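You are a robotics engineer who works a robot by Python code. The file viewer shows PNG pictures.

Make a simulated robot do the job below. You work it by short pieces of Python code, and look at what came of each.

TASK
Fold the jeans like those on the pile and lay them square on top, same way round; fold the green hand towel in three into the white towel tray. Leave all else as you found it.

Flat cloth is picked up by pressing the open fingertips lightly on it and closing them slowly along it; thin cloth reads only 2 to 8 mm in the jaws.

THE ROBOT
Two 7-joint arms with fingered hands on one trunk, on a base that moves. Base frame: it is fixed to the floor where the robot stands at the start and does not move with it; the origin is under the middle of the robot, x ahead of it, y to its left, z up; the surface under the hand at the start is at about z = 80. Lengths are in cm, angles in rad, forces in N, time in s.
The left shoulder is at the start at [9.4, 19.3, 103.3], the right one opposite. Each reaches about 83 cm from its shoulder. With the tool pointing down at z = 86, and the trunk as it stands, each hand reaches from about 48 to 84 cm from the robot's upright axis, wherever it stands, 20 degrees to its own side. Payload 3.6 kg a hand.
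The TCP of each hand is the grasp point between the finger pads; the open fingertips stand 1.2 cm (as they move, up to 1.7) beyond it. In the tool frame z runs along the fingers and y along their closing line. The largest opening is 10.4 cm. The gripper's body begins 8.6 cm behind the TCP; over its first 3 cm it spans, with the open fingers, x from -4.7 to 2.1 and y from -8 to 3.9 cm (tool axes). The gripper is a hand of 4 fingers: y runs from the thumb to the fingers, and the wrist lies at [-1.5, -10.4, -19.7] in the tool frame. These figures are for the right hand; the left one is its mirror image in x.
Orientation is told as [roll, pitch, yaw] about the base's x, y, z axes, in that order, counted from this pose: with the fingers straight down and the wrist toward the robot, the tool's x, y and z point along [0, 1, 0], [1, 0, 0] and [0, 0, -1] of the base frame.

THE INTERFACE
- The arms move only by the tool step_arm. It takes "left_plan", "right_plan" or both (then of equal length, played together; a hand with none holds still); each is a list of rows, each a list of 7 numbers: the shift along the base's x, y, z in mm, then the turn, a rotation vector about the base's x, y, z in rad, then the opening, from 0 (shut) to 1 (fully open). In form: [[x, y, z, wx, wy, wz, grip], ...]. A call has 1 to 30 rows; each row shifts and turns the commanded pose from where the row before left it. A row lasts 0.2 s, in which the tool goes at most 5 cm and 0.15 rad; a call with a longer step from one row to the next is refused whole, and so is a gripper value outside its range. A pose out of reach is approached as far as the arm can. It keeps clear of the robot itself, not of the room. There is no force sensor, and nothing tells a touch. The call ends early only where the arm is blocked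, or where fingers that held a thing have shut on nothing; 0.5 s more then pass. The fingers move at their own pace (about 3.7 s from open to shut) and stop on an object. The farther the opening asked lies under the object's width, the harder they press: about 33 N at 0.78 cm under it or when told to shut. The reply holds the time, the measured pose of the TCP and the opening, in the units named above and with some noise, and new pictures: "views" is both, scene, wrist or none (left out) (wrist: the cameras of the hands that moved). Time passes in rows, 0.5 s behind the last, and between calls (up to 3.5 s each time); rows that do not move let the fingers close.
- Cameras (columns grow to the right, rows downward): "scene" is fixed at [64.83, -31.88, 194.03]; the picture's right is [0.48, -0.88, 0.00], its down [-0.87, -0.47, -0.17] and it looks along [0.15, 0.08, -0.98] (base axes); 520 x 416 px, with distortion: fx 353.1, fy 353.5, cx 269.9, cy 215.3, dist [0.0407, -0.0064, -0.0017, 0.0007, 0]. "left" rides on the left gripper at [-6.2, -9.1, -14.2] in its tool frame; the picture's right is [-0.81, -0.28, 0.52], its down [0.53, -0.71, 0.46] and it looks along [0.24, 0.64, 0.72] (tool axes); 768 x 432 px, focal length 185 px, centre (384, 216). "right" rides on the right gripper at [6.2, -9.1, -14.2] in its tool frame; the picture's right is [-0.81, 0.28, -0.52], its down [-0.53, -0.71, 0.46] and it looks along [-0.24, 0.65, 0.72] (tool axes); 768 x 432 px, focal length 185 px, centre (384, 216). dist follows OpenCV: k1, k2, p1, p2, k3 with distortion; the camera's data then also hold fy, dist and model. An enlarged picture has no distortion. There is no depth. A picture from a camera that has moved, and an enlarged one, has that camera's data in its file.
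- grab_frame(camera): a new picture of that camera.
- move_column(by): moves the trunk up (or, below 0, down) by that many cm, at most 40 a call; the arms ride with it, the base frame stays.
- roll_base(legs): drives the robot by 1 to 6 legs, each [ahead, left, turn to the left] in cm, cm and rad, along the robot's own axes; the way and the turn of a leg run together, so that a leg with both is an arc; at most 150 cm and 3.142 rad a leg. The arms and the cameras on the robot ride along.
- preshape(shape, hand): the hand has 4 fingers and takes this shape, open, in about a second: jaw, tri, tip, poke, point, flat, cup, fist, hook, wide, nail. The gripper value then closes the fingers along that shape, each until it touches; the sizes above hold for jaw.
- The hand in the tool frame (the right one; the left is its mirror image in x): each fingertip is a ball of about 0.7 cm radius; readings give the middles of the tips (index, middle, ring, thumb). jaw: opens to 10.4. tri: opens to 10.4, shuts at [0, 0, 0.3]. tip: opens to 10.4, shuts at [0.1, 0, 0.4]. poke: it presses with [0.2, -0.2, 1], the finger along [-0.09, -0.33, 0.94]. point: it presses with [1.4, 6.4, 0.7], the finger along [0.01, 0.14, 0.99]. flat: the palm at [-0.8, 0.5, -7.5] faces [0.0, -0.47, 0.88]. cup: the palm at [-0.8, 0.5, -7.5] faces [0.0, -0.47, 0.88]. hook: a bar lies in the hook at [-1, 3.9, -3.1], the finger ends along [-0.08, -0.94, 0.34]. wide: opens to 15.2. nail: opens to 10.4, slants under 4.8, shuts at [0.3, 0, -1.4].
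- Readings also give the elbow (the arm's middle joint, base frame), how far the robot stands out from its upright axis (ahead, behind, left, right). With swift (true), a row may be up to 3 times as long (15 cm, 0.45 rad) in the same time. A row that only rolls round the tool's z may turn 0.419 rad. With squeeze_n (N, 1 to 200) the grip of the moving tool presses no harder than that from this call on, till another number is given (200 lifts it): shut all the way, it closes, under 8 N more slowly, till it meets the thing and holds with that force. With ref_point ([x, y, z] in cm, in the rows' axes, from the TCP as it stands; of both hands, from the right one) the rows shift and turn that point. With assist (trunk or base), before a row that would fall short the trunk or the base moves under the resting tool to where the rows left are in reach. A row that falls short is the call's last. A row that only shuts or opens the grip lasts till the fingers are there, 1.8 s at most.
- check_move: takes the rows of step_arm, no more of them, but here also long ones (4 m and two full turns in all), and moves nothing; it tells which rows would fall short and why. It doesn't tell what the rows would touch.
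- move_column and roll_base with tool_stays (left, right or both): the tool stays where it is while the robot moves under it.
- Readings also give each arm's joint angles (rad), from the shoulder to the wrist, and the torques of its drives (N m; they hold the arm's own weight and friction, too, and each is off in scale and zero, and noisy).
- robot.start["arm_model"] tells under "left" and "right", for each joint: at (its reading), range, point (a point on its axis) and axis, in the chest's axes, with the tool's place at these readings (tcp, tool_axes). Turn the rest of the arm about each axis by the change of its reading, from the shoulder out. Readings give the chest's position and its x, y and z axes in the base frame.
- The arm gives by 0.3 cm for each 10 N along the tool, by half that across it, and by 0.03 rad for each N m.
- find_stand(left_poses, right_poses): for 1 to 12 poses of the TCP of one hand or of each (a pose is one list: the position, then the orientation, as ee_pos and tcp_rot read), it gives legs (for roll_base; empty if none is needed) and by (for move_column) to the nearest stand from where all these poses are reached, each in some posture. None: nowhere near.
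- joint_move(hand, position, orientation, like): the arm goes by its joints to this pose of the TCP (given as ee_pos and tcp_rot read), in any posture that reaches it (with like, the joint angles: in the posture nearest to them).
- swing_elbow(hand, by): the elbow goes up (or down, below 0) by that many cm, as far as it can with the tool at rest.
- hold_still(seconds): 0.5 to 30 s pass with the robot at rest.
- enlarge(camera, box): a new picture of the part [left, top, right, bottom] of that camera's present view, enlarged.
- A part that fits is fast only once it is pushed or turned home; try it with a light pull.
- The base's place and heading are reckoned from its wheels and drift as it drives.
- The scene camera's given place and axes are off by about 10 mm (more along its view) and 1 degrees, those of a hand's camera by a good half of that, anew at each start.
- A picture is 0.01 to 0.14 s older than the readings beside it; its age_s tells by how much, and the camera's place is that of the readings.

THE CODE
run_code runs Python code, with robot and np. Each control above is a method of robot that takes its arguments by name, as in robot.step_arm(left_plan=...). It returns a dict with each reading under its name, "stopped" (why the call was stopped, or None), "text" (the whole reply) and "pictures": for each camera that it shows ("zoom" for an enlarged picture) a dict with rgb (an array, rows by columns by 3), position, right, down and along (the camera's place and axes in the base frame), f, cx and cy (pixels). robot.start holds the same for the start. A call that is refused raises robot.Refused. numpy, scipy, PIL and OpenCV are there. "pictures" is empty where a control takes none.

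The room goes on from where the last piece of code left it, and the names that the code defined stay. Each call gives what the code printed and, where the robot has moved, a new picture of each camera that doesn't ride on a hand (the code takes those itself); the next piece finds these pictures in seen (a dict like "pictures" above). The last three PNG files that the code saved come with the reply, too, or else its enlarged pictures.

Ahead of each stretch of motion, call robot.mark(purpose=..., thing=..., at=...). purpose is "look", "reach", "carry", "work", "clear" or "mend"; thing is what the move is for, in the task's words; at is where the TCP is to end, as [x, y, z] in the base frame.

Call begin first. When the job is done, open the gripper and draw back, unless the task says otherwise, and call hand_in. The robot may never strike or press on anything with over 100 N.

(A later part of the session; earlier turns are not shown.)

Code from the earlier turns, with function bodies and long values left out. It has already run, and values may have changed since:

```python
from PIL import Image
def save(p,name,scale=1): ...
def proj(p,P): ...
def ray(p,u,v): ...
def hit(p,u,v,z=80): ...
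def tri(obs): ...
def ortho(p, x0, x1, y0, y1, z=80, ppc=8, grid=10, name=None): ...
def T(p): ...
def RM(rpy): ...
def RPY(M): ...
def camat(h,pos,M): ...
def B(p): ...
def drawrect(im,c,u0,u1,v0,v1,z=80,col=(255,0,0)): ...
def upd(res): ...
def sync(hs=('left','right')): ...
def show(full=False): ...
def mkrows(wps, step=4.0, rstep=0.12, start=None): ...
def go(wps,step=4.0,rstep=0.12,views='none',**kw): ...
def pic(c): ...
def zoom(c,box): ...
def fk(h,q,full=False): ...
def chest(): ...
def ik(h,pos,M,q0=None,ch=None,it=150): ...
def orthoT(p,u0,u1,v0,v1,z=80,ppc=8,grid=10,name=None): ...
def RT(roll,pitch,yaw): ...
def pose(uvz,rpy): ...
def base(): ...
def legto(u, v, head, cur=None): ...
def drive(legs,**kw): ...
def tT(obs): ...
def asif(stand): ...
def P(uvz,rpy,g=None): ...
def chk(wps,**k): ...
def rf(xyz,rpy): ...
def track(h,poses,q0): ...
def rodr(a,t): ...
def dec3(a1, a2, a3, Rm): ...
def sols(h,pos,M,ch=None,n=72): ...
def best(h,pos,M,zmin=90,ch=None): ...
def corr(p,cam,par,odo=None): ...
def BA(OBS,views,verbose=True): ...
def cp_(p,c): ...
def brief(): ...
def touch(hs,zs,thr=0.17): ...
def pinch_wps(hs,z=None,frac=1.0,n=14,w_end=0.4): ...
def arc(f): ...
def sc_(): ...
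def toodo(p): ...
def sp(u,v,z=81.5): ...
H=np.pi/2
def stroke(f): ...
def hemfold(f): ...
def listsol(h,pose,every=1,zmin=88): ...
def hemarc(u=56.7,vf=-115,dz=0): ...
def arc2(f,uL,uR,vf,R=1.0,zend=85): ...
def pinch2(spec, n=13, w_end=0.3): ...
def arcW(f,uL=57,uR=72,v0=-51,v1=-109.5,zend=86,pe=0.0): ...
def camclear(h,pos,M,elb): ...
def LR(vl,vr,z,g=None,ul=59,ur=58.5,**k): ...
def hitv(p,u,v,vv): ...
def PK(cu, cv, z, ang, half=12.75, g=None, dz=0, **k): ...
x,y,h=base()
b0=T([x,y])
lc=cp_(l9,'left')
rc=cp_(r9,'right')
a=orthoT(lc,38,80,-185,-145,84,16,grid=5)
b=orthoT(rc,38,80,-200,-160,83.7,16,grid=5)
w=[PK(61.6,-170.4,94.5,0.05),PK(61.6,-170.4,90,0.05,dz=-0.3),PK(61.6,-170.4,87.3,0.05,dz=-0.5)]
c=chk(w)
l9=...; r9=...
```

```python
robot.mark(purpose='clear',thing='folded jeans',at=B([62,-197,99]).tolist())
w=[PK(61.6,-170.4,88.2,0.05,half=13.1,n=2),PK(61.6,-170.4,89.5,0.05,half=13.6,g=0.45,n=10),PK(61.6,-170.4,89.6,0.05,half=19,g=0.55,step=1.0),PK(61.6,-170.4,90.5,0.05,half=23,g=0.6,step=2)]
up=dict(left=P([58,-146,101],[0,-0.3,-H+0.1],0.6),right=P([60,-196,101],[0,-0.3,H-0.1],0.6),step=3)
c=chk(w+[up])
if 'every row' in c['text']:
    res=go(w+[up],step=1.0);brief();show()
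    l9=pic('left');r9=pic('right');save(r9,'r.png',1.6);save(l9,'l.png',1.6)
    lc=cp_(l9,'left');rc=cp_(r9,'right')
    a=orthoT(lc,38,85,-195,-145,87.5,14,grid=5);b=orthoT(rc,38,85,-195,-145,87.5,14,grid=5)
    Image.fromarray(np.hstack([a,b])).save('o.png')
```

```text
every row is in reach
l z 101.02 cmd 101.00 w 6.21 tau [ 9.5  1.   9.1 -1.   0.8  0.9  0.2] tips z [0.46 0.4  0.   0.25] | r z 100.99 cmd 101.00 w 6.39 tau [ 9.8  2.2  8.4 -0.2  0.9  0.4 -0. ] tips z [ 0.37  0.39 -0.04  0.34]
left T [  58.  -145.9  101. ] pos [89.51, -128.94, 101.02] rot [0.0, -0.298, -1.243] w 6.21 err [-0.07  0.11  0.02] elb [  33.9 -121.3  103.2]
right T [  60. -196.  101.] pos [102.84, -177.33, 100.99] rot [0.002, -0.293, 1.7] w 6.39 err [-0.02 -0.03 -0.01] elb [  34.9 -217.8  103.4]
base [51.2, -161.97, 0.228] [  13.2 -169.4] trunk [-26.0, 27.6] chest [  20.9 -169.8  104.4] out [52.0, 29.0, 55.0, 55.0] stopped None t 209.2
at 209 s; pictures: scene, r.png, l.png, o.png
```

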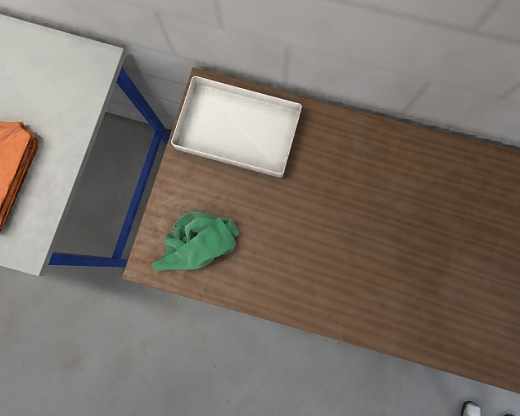

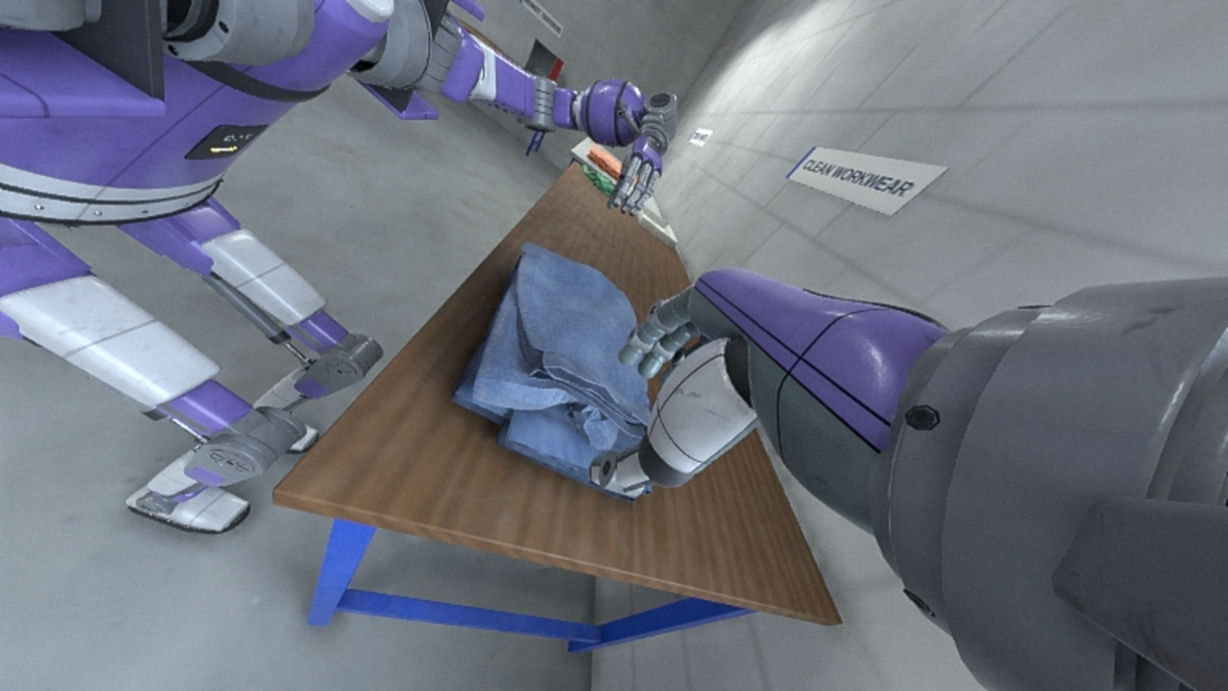

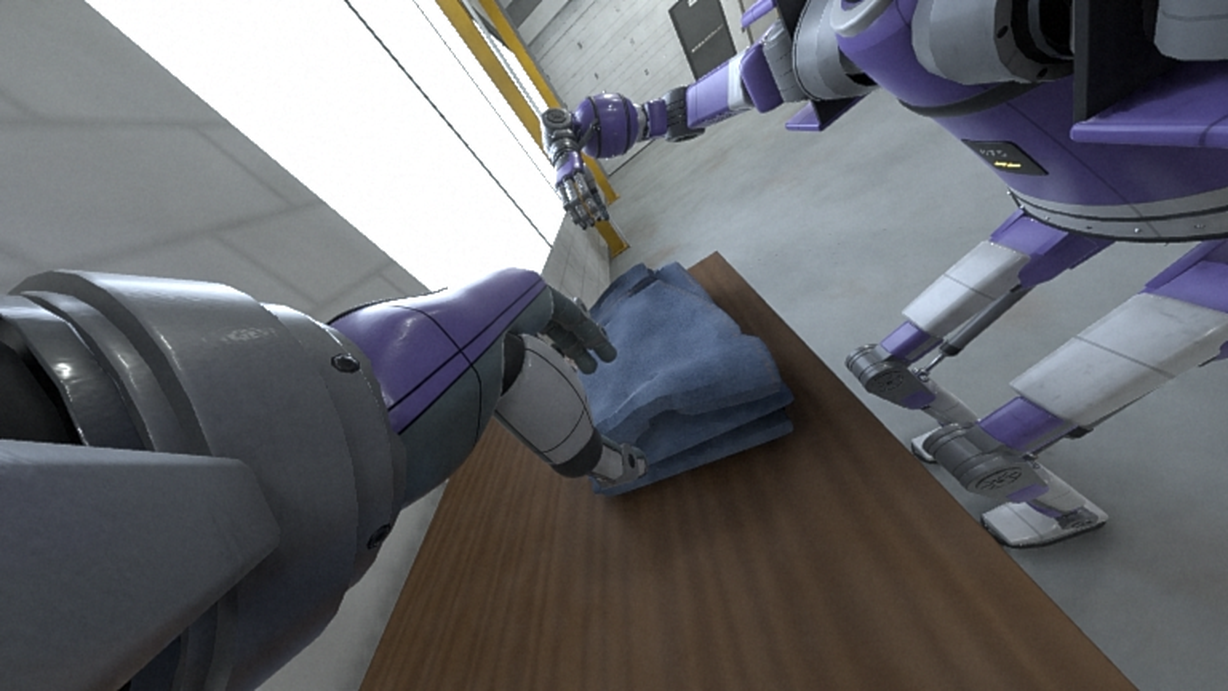

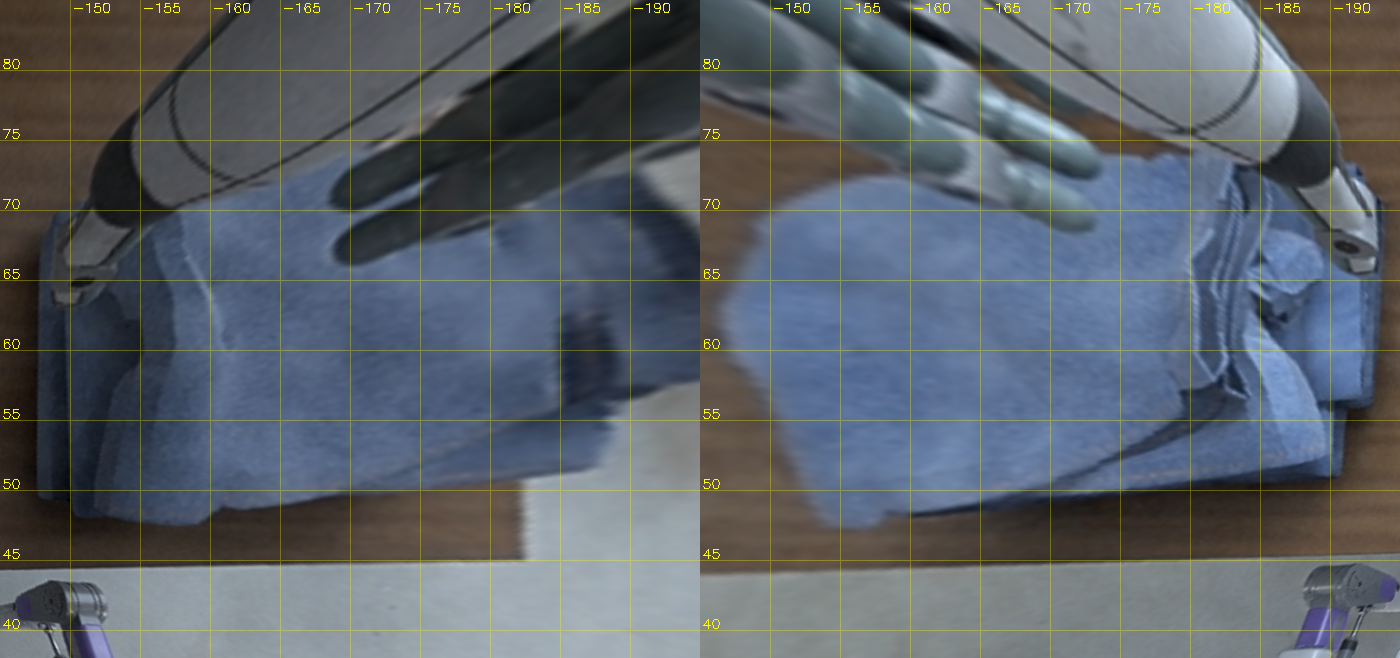

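```python
zr=zoom('right',[270,135,430,325]);zl=zoom('left',[355,150,515,320])
save(zr,'r.png',2);save(zl,'l.png',2)
zr=cp_(zr,'right');zl=cp_(zl,'left')
```

```text
at 209 s; pictures: r.png, l.png
```

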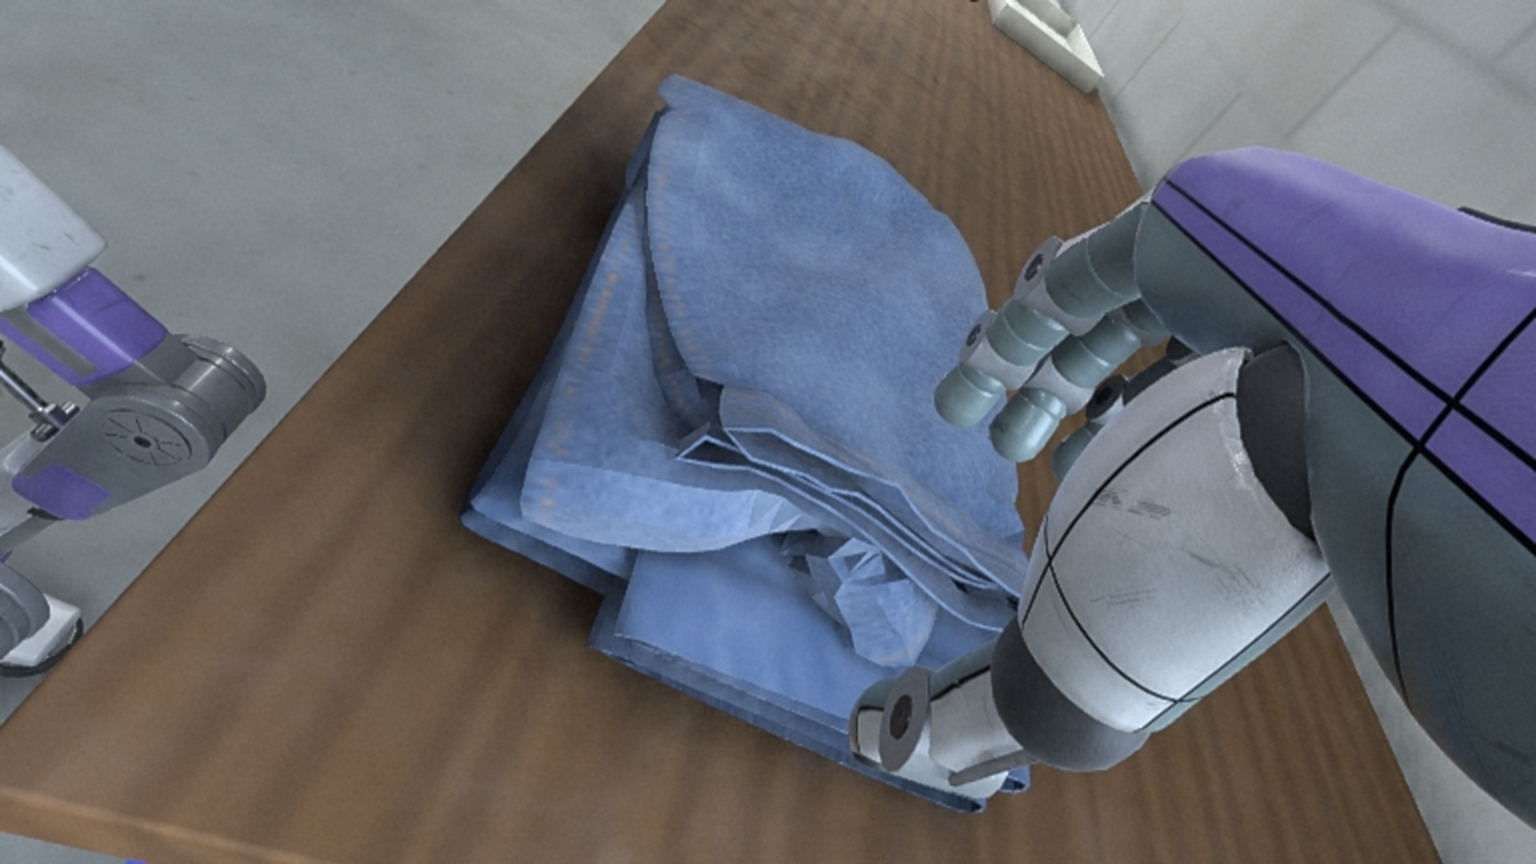

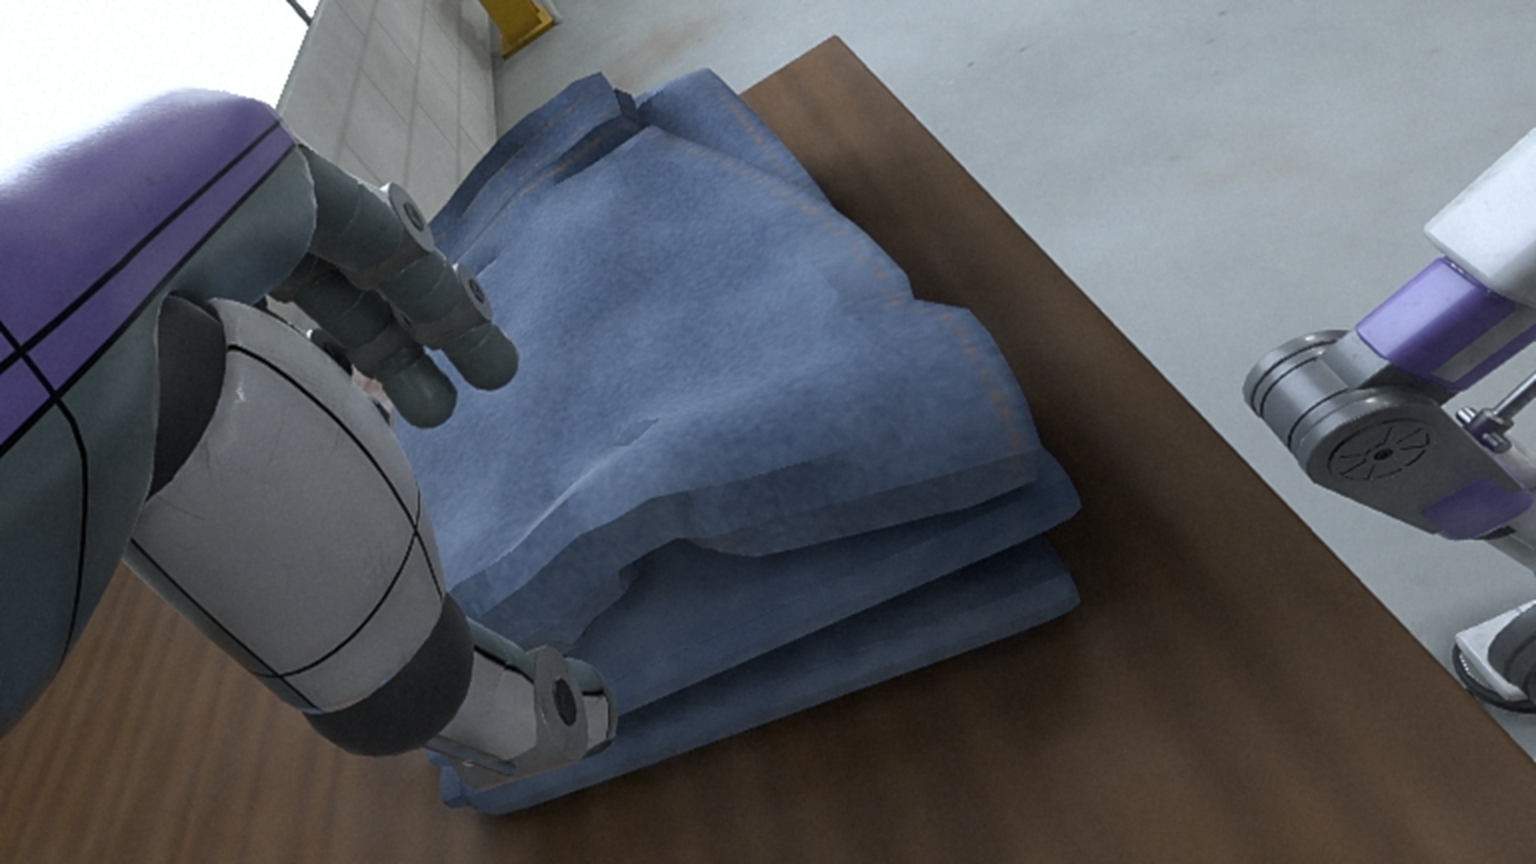

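```python
for nm,a,b in [('band near top',(722,390),(601,72)),('fold NR',(540,463),(710,68)),('hip step',(672,75),(968,308)),('hip corner',(695,378),(650,126)),('notch',(665,110),(913,298))]:
    print(nm,tT([(zr,a[0]/2,a[1]/2),(zl,b[0]/2,b[1]/2)]))
print('hump',tT([(zr,850/2,142/2),(zl,640/2,440/2)]))
print('left apex mid',hitv(zl,690/2,515/2,-156),hitv(zl,1038/2,465/2,-153.5),hitv(zl,1081/2,500/2,-152.6))
```

```text
band near top (array([  56.4, -184.8,   91.9]), [0.07, 0.07])
fold NR (array([  51.8, -187.3,   87.3]), [0.44, 0.44])
hip step (array([  47.8, -157.6,   88.9]), [0.07, 0.07])
hip corner (array([  55.6, -181.5,   89. ]), [0.13, 0.13])
notch (array([  48.7, -160.3,   88. ]), [0.14, 0.14])
hump (array([  58.9, -156.6,   91.1]), [0.04, 0.04])
left apex mid [  59.1 -156.    87.3] [  48.3 -153.5   85.6] [  47.8 -152.6   84.5]
at 209 s; pictures: none, as the robot has not moved
```

```python
def SM(vl,vr,z,g=None,**k): return dict(left=P([60,vl,z],[0,0.25,-H+0.04],g),right=P([62,vr,z],[0,0.25,H+0.04],g),**k)
w=[SM(-158.5,-181,96,1.0),SM(-159,-180.5,90.45,step=1.5),SM(-151.5,-188,90.45,step=1.1),SM(-145.5,-194.5,90.2,step=1.2)]
up=dict(left=P([58,-143,102],[0,-0.25,-H+0.1],0.7),right=P([60,-198,102],[0,-0.25,H-0.1],0.7),step=3)
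c=chk(w+[up])
if 'every row' in c['text']:
    robot.mark(purpose='work',thing='folded jeans, smoothed',at=B([62,-194.5,90.2]).tolist())
    res=go(w[:2],step=3);brief()
    res=go(w[2:],step=3);brief()
    robot.mark(purpose='clear',thing='folded jeans',at=B([60,-198,102]).tolist())
    res=go([up]);show()
    zr=zoom('right',[270,115,430,305]);zl=zoom('left',[355,130,515,300])
    save(zr,'r.png',2);save(zl,'l.png',2)
    zr=cp_(zr,'right');zl=cp_(zl,'left')
```

```text
every row is in reach
l z 90.50 cmd 90.45 w 9.66 tau [13.6 -0.3  8.3 -1.5  0.4  0.6  0.1] tips z [0.25 0.4  0.14 0.21] | r z 90.53 cmd 90.45 w 9.64 tau [12.3  0.6  7.6 -0.1  0.3  0.3  0. ] tips z [0.35 0.37 0.01 0.11]
l z 90.28 cmd 90.20 w 9.64 tau [12.4  0.1  8.7 -1.7  0.4  0.4  0.2] tips z [0.27 0.38 0.09 0.21] | r z 90.25 cmd 90.20 w 9.43 tau [12.   0.6  7.6 -0.2  0.2  0.1  0. ] tips z [0.42 0.48 0.05 0.11]
left T [  58.  -142.9  102.1] pos [88.91, -126.03, 102.07] rot [0.0, -0.25, -1.243] w 7.6 err [0.01 0.1  0.07] elb [  34.  -121.4  103.9]
right T [  60.  -198.1  102.1] pos [103.32, -179.31, 102.07] rot [0.002, -0.25, 1.698] w 7.06 err [ 0.   -0.06  0.07] elb [  35.3 -217.6  104.1]
base [51.21, -161.97, 0.228] [  13.2 -169.4] trunk [-26.0, 27.6] chest [  20.9 -169.8  104.5] out [52.0, 29.0, 56.0, 56.0] stopped None t 216.5
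at 217 s; pictures: scene, r.png, l.png
```

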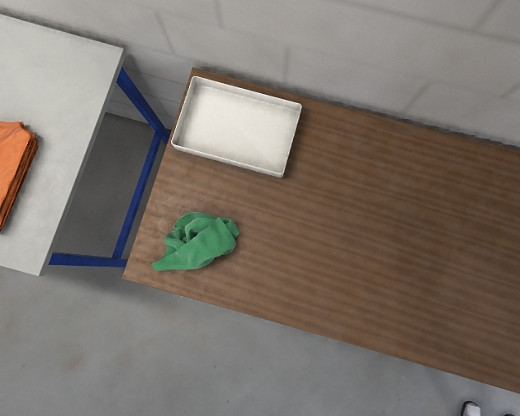

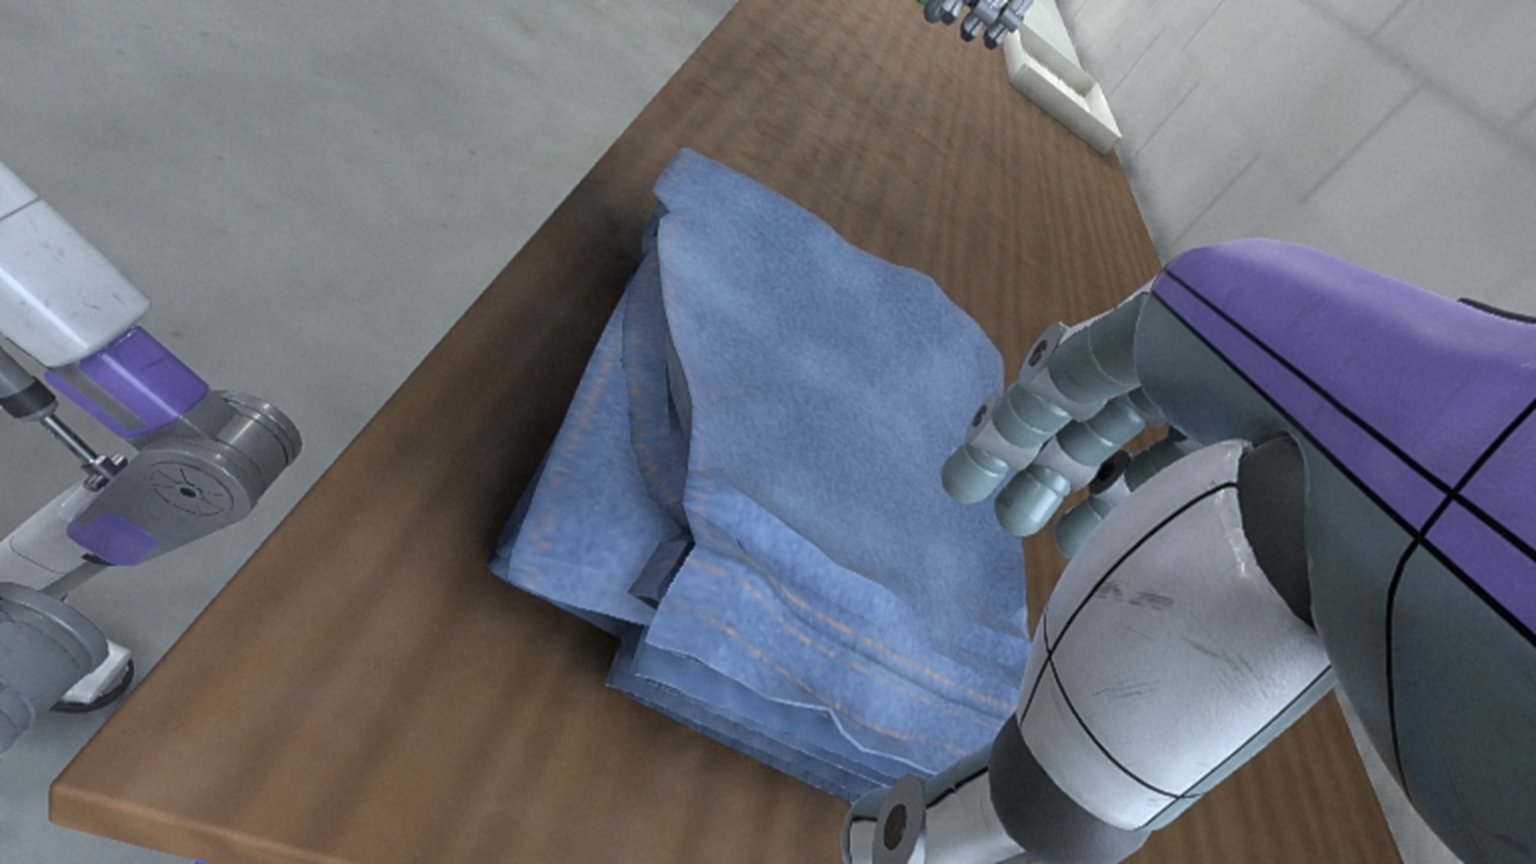

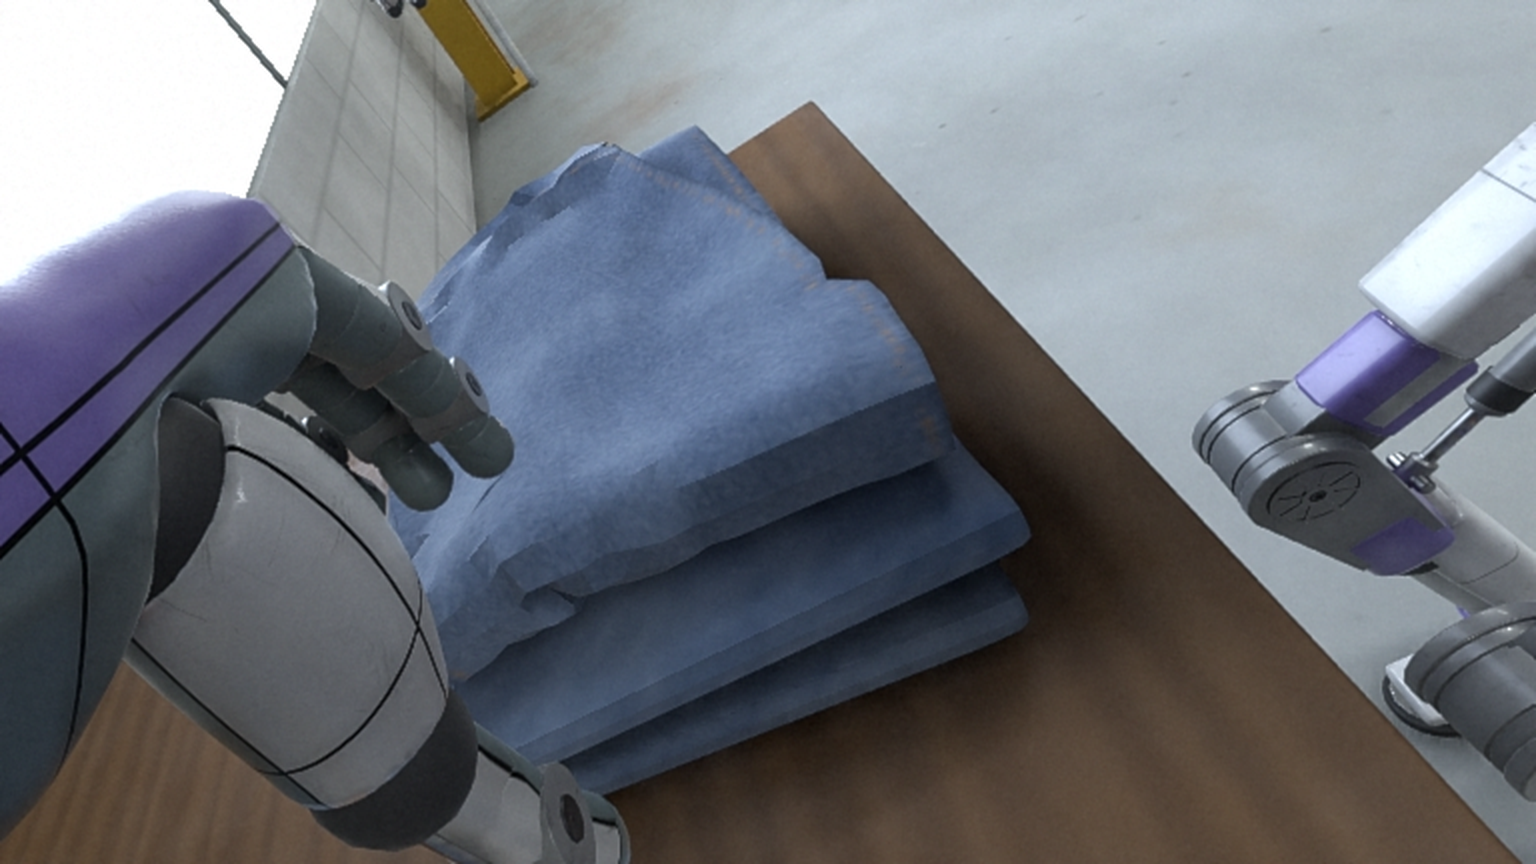

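```python
for nm,a,b in [('left fold NL',(686,148),(934,381)),('hip step',(654,188),(868,280)),('notch',(668,212),(828,279)),('fold NR',(522,560),(696,125)),('hip pleat',(690,480),(606,143)),('table corner',(52,790),(811,101))]:
    print(nm,tT([(zr,a[0]/2,a[1]/2),(zl,b[0]/2,b[1]/2)]))
print('pile NL',T(hit(zl,1030/2,530/2,84.3)),'fold NL bottom',T(hit(zl,955/2,452/2,86)),'mid bottom',T(hit(zl,690/2,557/2,86)),'dent',T(hit(zl,580/2,612/2,86)),T(hit(zl,470/2,675/2,86)))
print('band edge',T(hit(zr,646/2,640/2,88)),T(hit(zr,865/2,750/2,88)),'pile band',T(hit(zr,634/2,672/2,85)),'fold NR',T(hit(zr,510/2,583/2,87)))
a=orthoT(zl,40,82,-195,-145,88.5,15,grid=5);b=orthoT(zr,40,82,-195,-145,88.5,15,grid=5)
Image.fromarray(np.hstack([a,b])).save('o.png')
```

```text
left fold NL (array([  47.9, -157.1,   88.3]), [0.04, 0.04])
hip step (array([  47.9, -164. ,   88.5]), [0.01, 0.01])
notch (array([  49.2, -165.4,   88.4]), [0.03, 0.03])
fold NR (array([  51.3, -189.4,   86.7]), [0.47, 0.47])
hip pleat (array([  55.7, -185.9,   90.6]), [0.12, 0.12])
table corner (array([  43.4, -197.9,   79.4]), [0.21, 0.21])
pile NL [  47.7 -152.7   84.3] fold NL bottom [  48.5 -155.8   86. ] mid bottom [  59.1 -156.7   86. ] dent [  64.4 -156.6   86. ] [  70.1 -156.1   86. ]
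band edge [  56.7 -191.4   88. ] [  65.8 -192.    88. ] pile band [  57.2 -190.7   85. ] fold NR [  51.8 -190.7   87. ]
at 217 s; pictures: o.png
```

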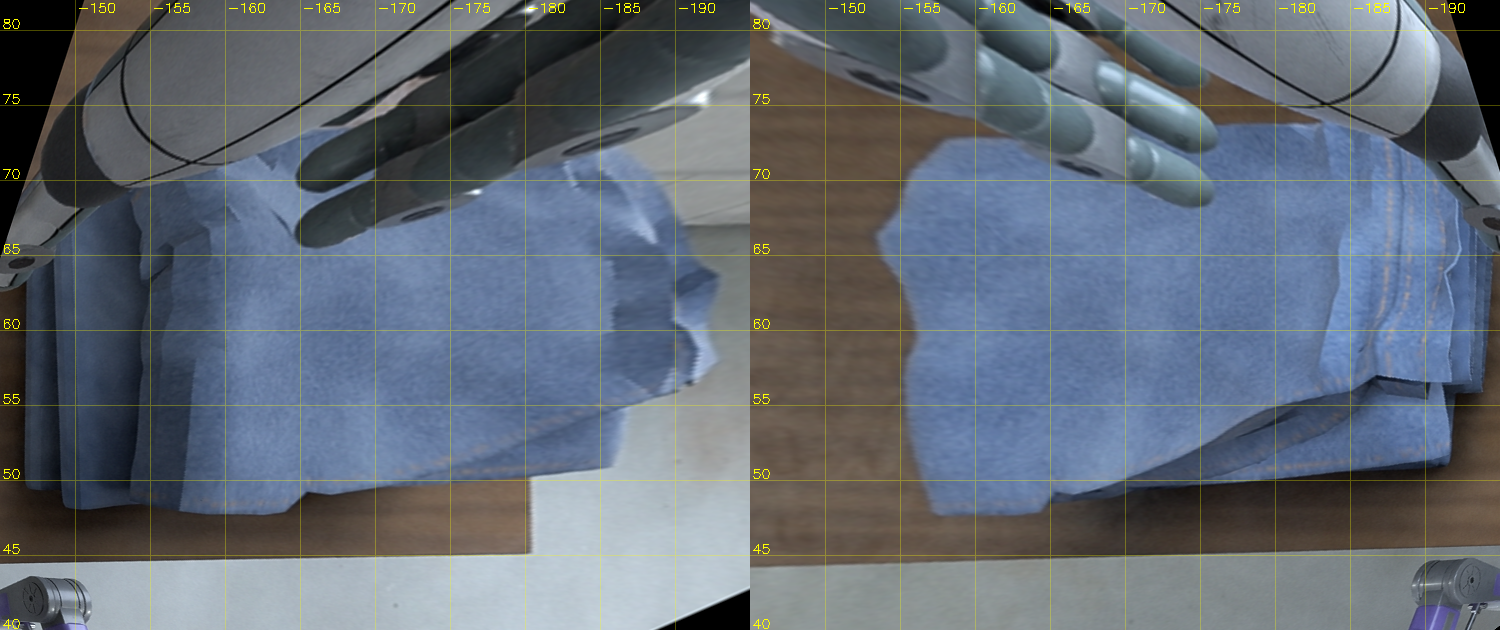

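```python
def SH(d,zl_,zr_,g=None,**k): return dict(left=P([64.5,-158+d,zl_],[0,0.25,-H+0.04],g),right=P([54.5,-186.6+d,zr_],[0,-0.2,H+0.04],g),**k)
w=[SH(0,95,94,1.0),SH(0,89.85,87.8,step=1.6)]
w2=[SH(3.7,89.85,87.8,step=0.5)]
w3=[dict(left=P([64.5,-154.3,94],[0,0.2,-H+0.04]),right=P([54.5,-185,93],[0,-0.2,H+0.04]),step=2),dict(left=P([55,-143,102],[0,-0.15,-H+0.2],0.7),right=P([56,-196,102],[0,-0.15,H-0.2],0.7),step=3)]
c=chk(w+w2+w3)
if 'every row' in c['text']:
    robot.mark(purpose='mend',thing='folded jeans, squared on the pile',at=B([54.5,-183,87.8]).tolist())
    res=go(w,step=3);brief()
    save(zoom('right',[260,140,480,380]),'r0.png',1.5)
    res=go(w2);brief()
    robot.mark(purpose='clear',thing='folded jeans',at=B([56,-196,102]).tolist())
    res=go(w3);show()
    zr=zoom('right',[270,135,450,335]);zl=zoom('left',[335,140,515,330])
    save(zr,'r.png',2);save(zl,'l.png',2)
    zr=cp_(zr,'right');zl=cp_(zl,'left')
```

```text
every row is in reach
l z 90.04 cmd 89.85 w 9.86 tau [12.5 -0.2  6.4 -0.4  0.2 -0.   0. ] tips z [0.35 0.42 0.03 0.07] | r z 87.86 cmd 87.80 w 10.28 tau [8.4 3.4 7.9 0.6 0.6 0.5 0. ] tips z [ 0.31  0.48 -0.07  0.23]
l z 90.08 cmd 89.85 w 9.45 tau [12.7  1.2  6.1 -2.  -0.6 -1.1  0.1] tips z [0.47 0.4  0.03 0.07] | r z 87.90 cmd 87.80 w 9.79 tau [9.1 3.2 7.9 0.3 0.7 0.6 0. ] tips z [ 0.31  0.48 -0.07  0.08]
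left T [  55.1 -142.9  102. ] pos [86.03, -126.7, 101.97] rot [0.007, -0.152, -1.143] w 6.91 err [ 0.05  0.11 -0.03] elb [  31.  -120.4  104.6]
right T [  56. -196.  102.] pos [98.94, -178.21, 102.0] rot [0.002, -0.153, 1.597] w 7.25 err [-0.03 -0.    0.  ] elb [  32.1 -218.9  104.6]
base [51.2, -161.97, 0.228] [  13.2 -169.4] trunk [-26.0, 27.6] chest [  20.8 -169.8  104.6] out [48.0, 29.0, 56.0, 56.0] stopped None t 224.2
at 224 s; pictures: scene, r0.png, r.png, l.png
```

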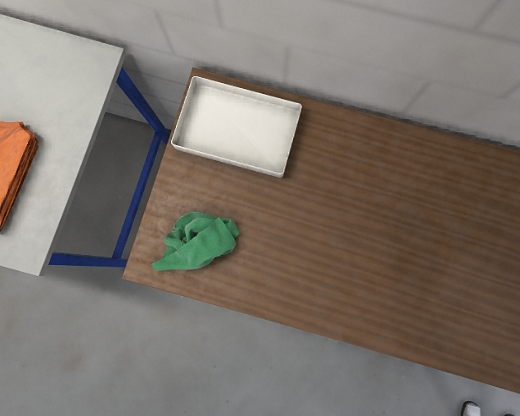

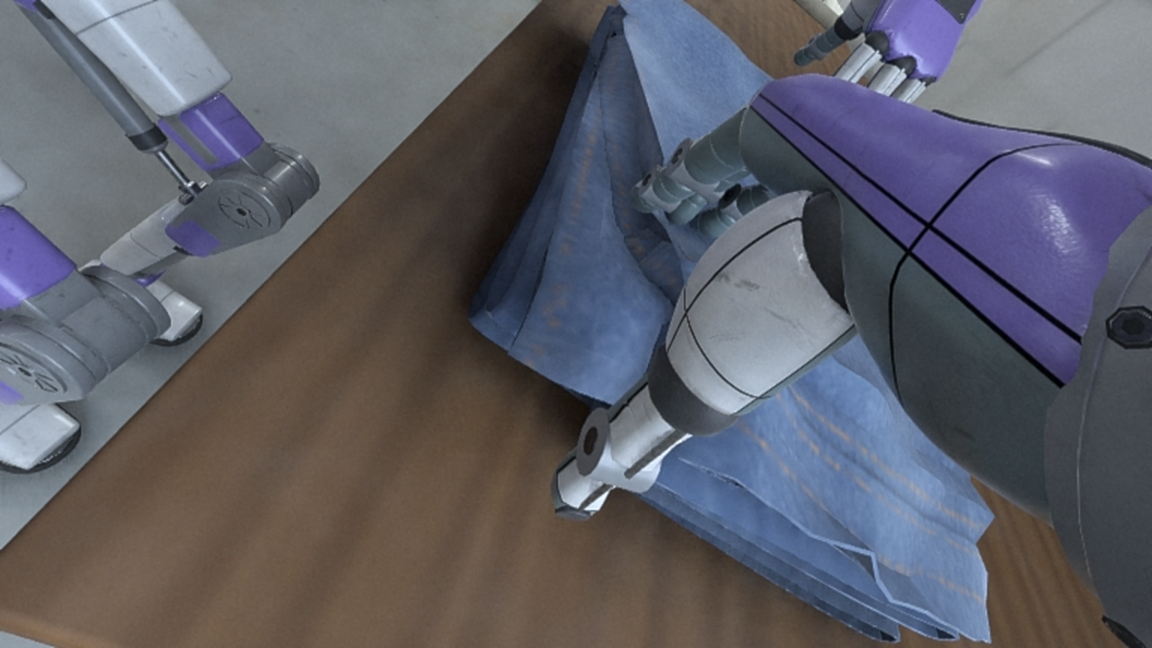

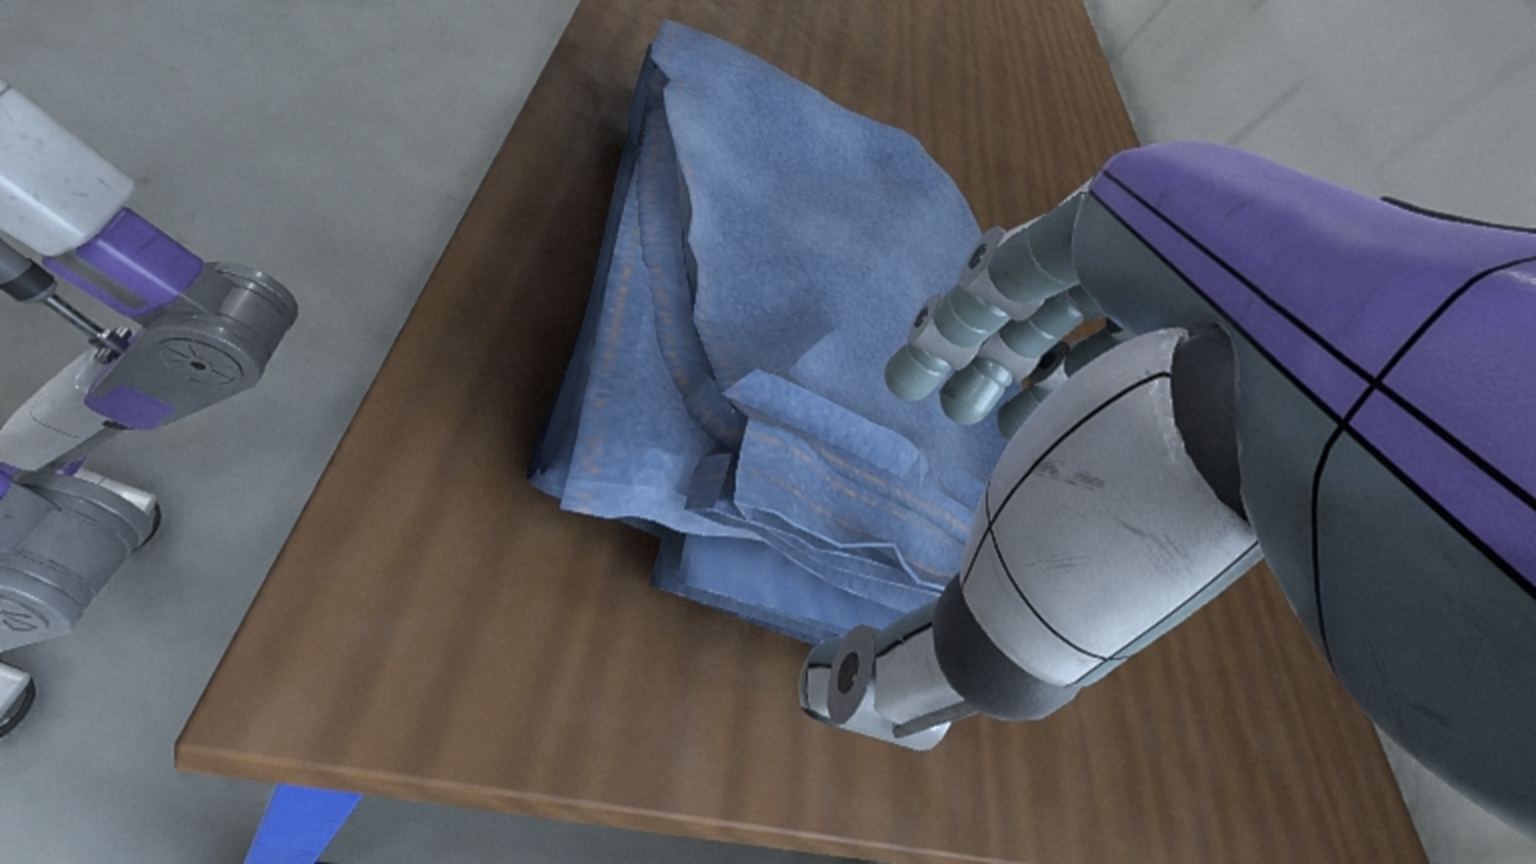

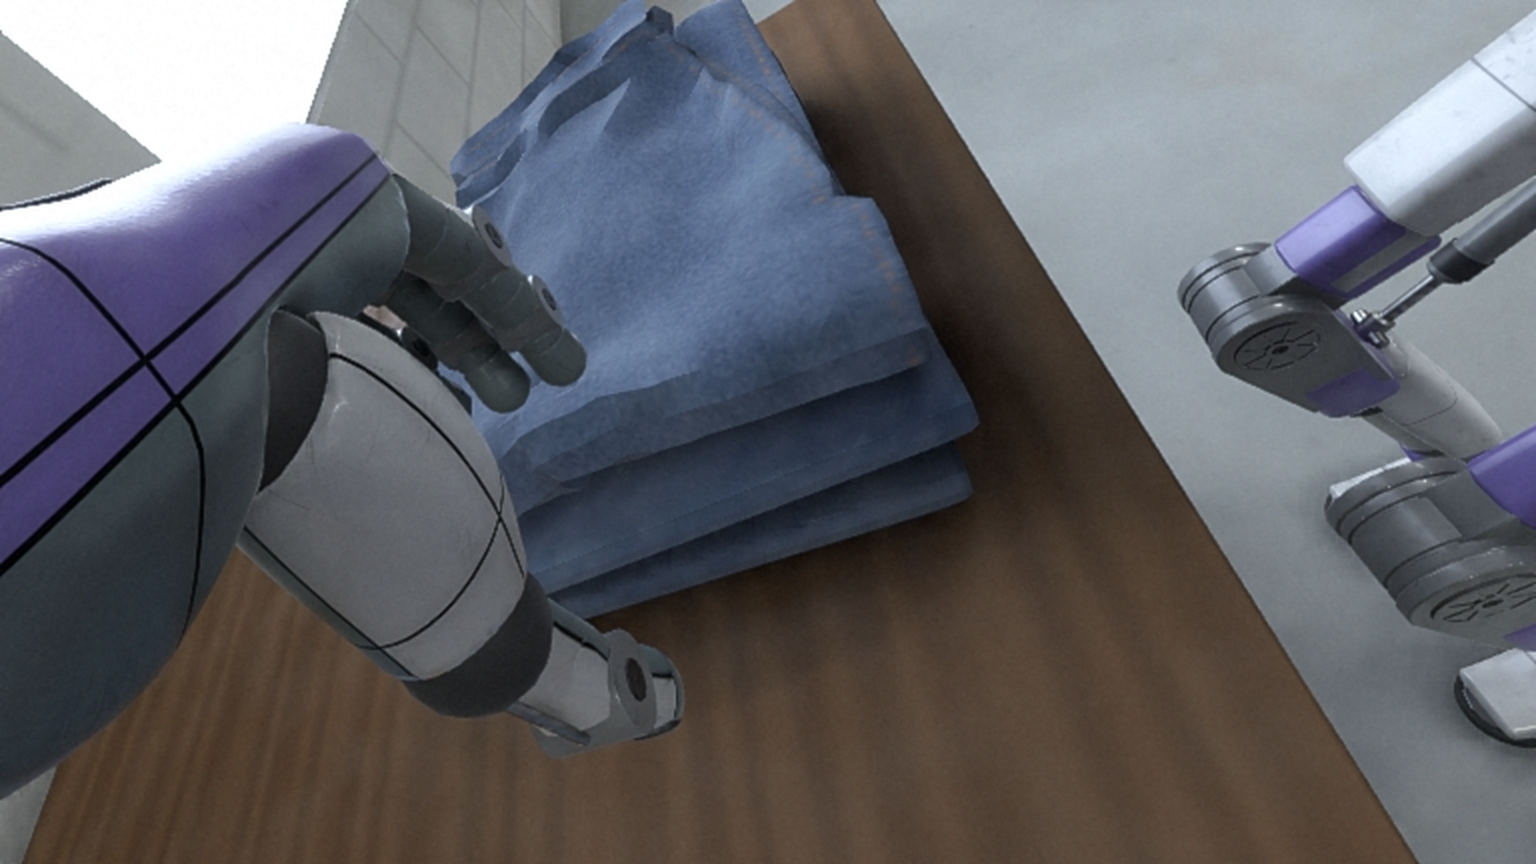

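```python
zl2=cp_(zoom('left',[345,120,505,260]),'left');save(zl2,'l.png',2)
for nm,a,b in [('left fold NL',(666,19),(928,325)),('hip step',(650,55),(872,197)),('notch',(668,82),(835,196)),('ridge near',(727,394),(672,17)),('ridge top',(756,370),(655,7))]:
    print(nm,tT([(zr,a[0]/2,a[1]/2),(zl,b[0]/2,b[1]/2)]))
print('pile NL',T(hit(zl,978/2,422/2,84.3)),'fold NL bottom',T(hit(zl,924/2,368/2,86)),'mid bottom',T(hit(zl,690/2,440/2,86)),'dent',T(hit(zl,570/2,492/2,86)))
print('band edge',T(hit(zr,736/2,505/2,89.5)),T(hit(zr,915/2,582/2,89)),'pile band',T(hit(zr,680/2,580/2,85)),'fold NR',T(hit(zr,562/2,508/2,86.7)),'pile fold',T(hit(zr,530/2,475/2,84)))
a=orthoT(zl,40,82,-195,-145,88.5,15,grid=5);b=orthoT(zr,40,82,-195,-145,88.5,15,grid=5)
Image.fromarray(np.hstack([a,b])).save('o.png')
```

```text
left fold NL (array([  47.9, -155.4,   87.5]), [0.04, 0.04])
hip step (array([  47.9, -162.3,   88.7]), [0.03, 0.03])
notch (array([  49.3, -163.6,   88.5]), [0.03, 0.03])
ridge near (array([  55.1, -185. ,   90.1]), [0.53, 0.53])
ridge top (array([  55.6, -184.5,   91.6]), [0.54, 0.54])
pile NL [  47.7 -152.6   84.3] fold NL bottom [  48.7 -154.7   86. ] mid bottom [  59.2 -155.6   86. ] dent [  65.9 -155.4   86. ]
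band edge [  57.1 -189.3   89.5] [  65.8 -189.6   89. ] pile band [  57.  -190.5   85. ] fold NR [  51.5 -190.    86.7] pile fold [  50.3 -187.5   84. ]
at 224 s; pictures: l.png, o.png
```

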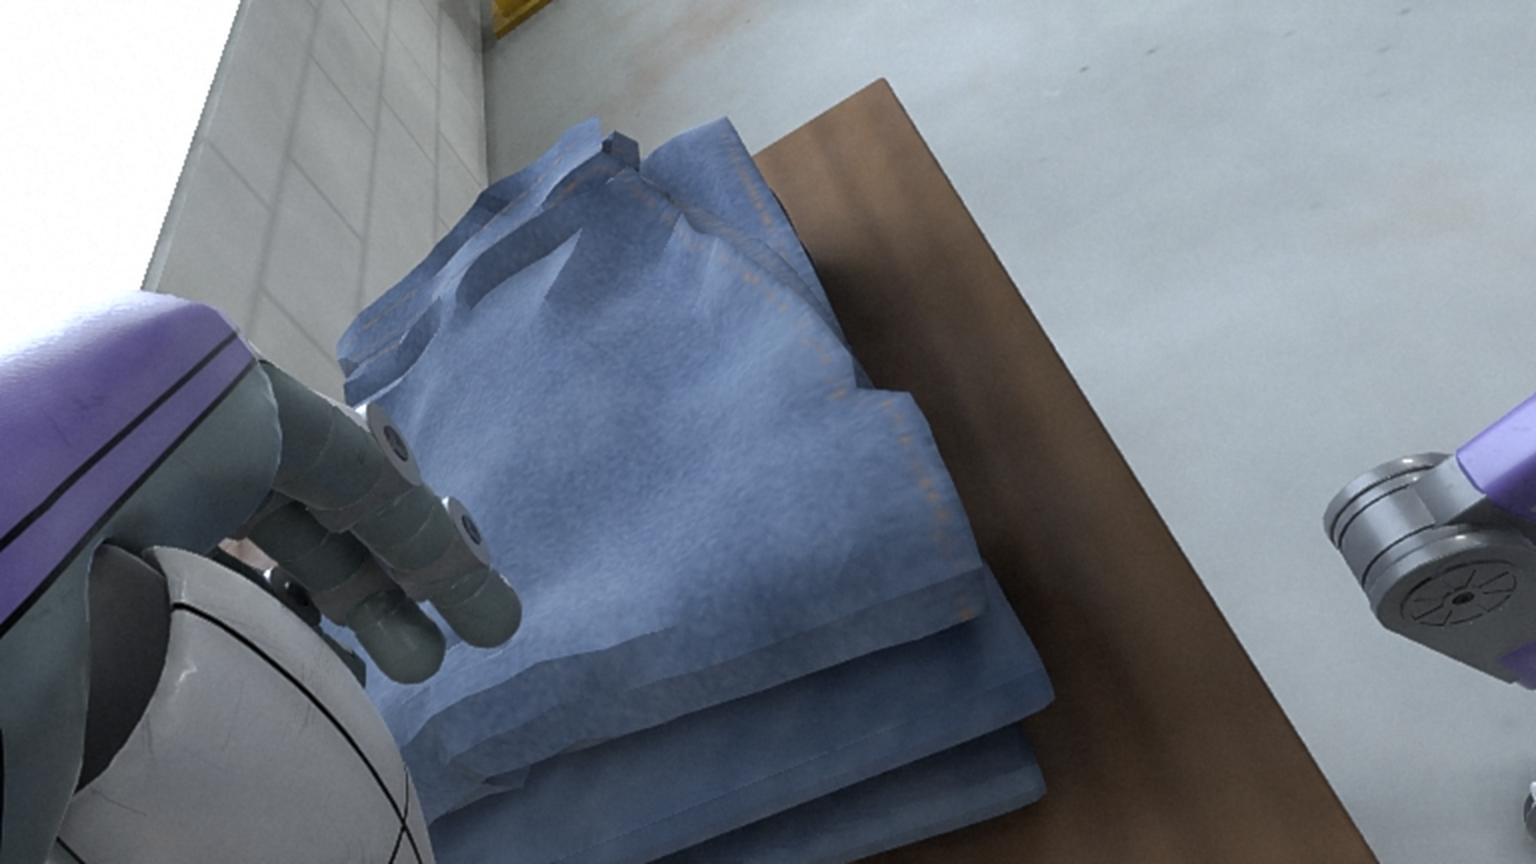

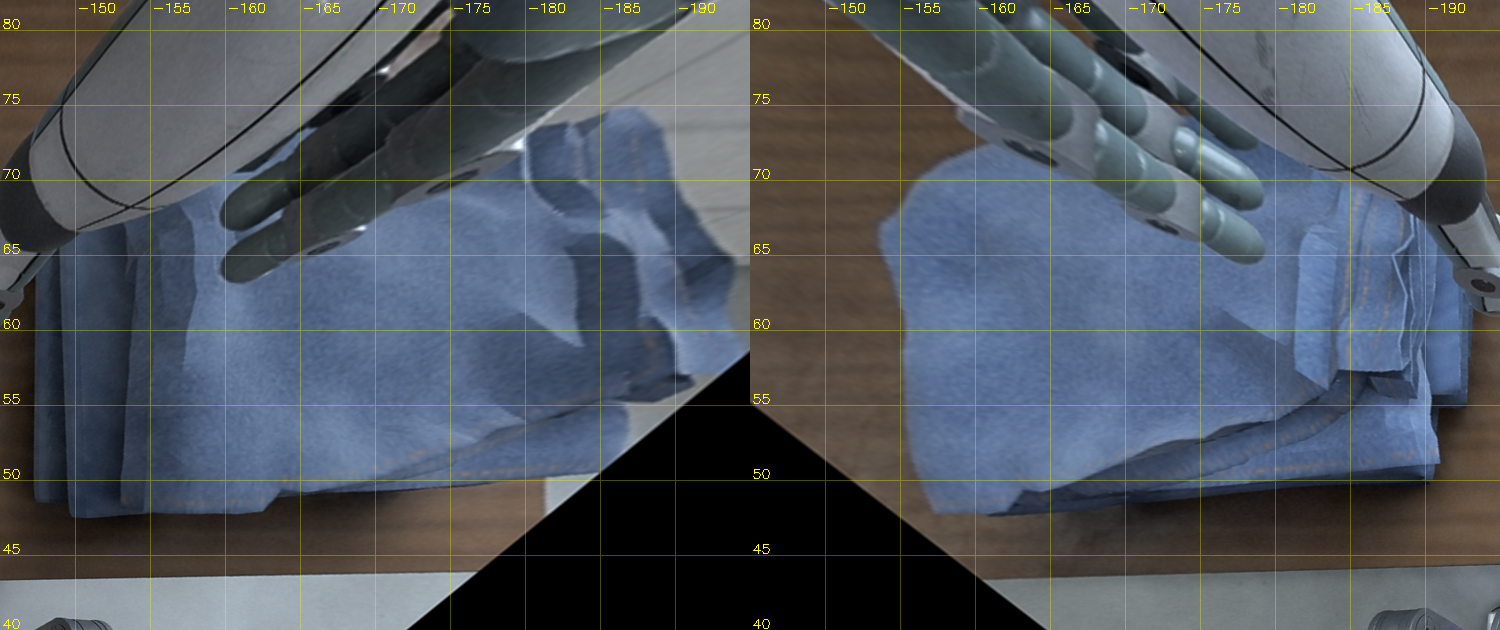

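```python
def HS(zl_,vr,zr_,g=None,**k): return dict(left=P([59.5,-160.5,zl_],[0,0.25,-H+0.04],g),right=P([58.3,vr,zr_],[0,0.25,H+0.04],g),**k)
w=[HS(96,-184,97,1.0),HS(89.55,-183.6,90.7,step=1.6)]
w2=[HS(89.55,-190,90.8,step=1.1),HS(89.55,-195,90.8,step=1.1),HS(89.55,-196.5,95,step=2)]
w3=[dict(left=P([59.5,-160.5,95],[0,0.2,-H+0.04]),right=P([57,-196,99],[0,0.05,H-0.1]),step=2),dict(left=P([55,-143,103],[0,-0.15,-H+0.2],0.7),right=P([55,-195,103],[0,-0.15,H-0.2],0.7),step=3)]
c=chk(w+w2+w3)
if 'every row' in c['text']:
    robot.mark(purpose='work',thing='folded jeans, waistband smoothed',at=B([58.3,-195,90.8]).tolist())
    res=go(w,step=3);brief()
    res=go(w2);brief()
    robot.mark(purpose='clear',thing='folded jeans',at=B([55,-195,103]).tolist())
    res=go(w3);show()
    zr=zoom('right',[270,135,450,335]);zl=zoom('left',[335,125,515,315])
    save(zr,'r.png',2);save(zl,'l.png',2)
    zr=cp_(zr,'right');zl=cp_(zl,'left')
    a=orthoT(zl,40,82,-195,-145,88.5,15,grid=5);b=orthoT(zr,40,82,-195,-145,88.5,15,grid=5)
    Image.fromarray(np.hstack([a,b])).save('o.png')
```

```text
every row is in reach
l z 89.73 cmd 89.55 w 9.79 tau [11.6 -0.4  6.5 -1.   0.3 -0.   0.2] tips z [0.43 0.41 0.02 0.23] | r z 90.80 cmd 90.70 w 9.60 tau [11.4  0.8  8.  -0.   0.3  0.3  0. ] tips z [ 0.31  0.4  -0.03  0.14]
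l z 89.72 cmd 89.55 w 9.46 tau [12.5  0.3  5.4 -2.4 -0.4 -1.1  0.1] tips z [0.18 0.38 0.01 0.24] | r z 94.99 cmd 95.00 w 9.50 tau [11.4  3.3  7.6 -1.6 -0.7 -1.  -0. ] tips z [ 0.31  0.46 -0.01  0.14]
left T [  55.1 -142.9  103. ] pos [86.03, -126.71, 102.95] rot [0.0, -0.15, -1.14] w 7.33 err [ 0.05  0.1  -0.05] elb [  31.5 -120.6  104.9]
right T [  55.  -195.1  103.1] pos [97.8, -177.55, 103.09] rot [-0.004, -0.147, 1.597] w 7.36 err [ 0.03 -0.09  0.09] elb [  32.  -218.9  105.1]
base [51.21, -161.97, 0.228] [  13.2 -169.4] trunk [-26.0, 27.6] chest [  20.9 -169.8  104.5] out [47.0, 29.0, 56.0, 56.0] stopped None t 233.2
at 233 s; pictures: scene, r.png, l.png, o.png
```

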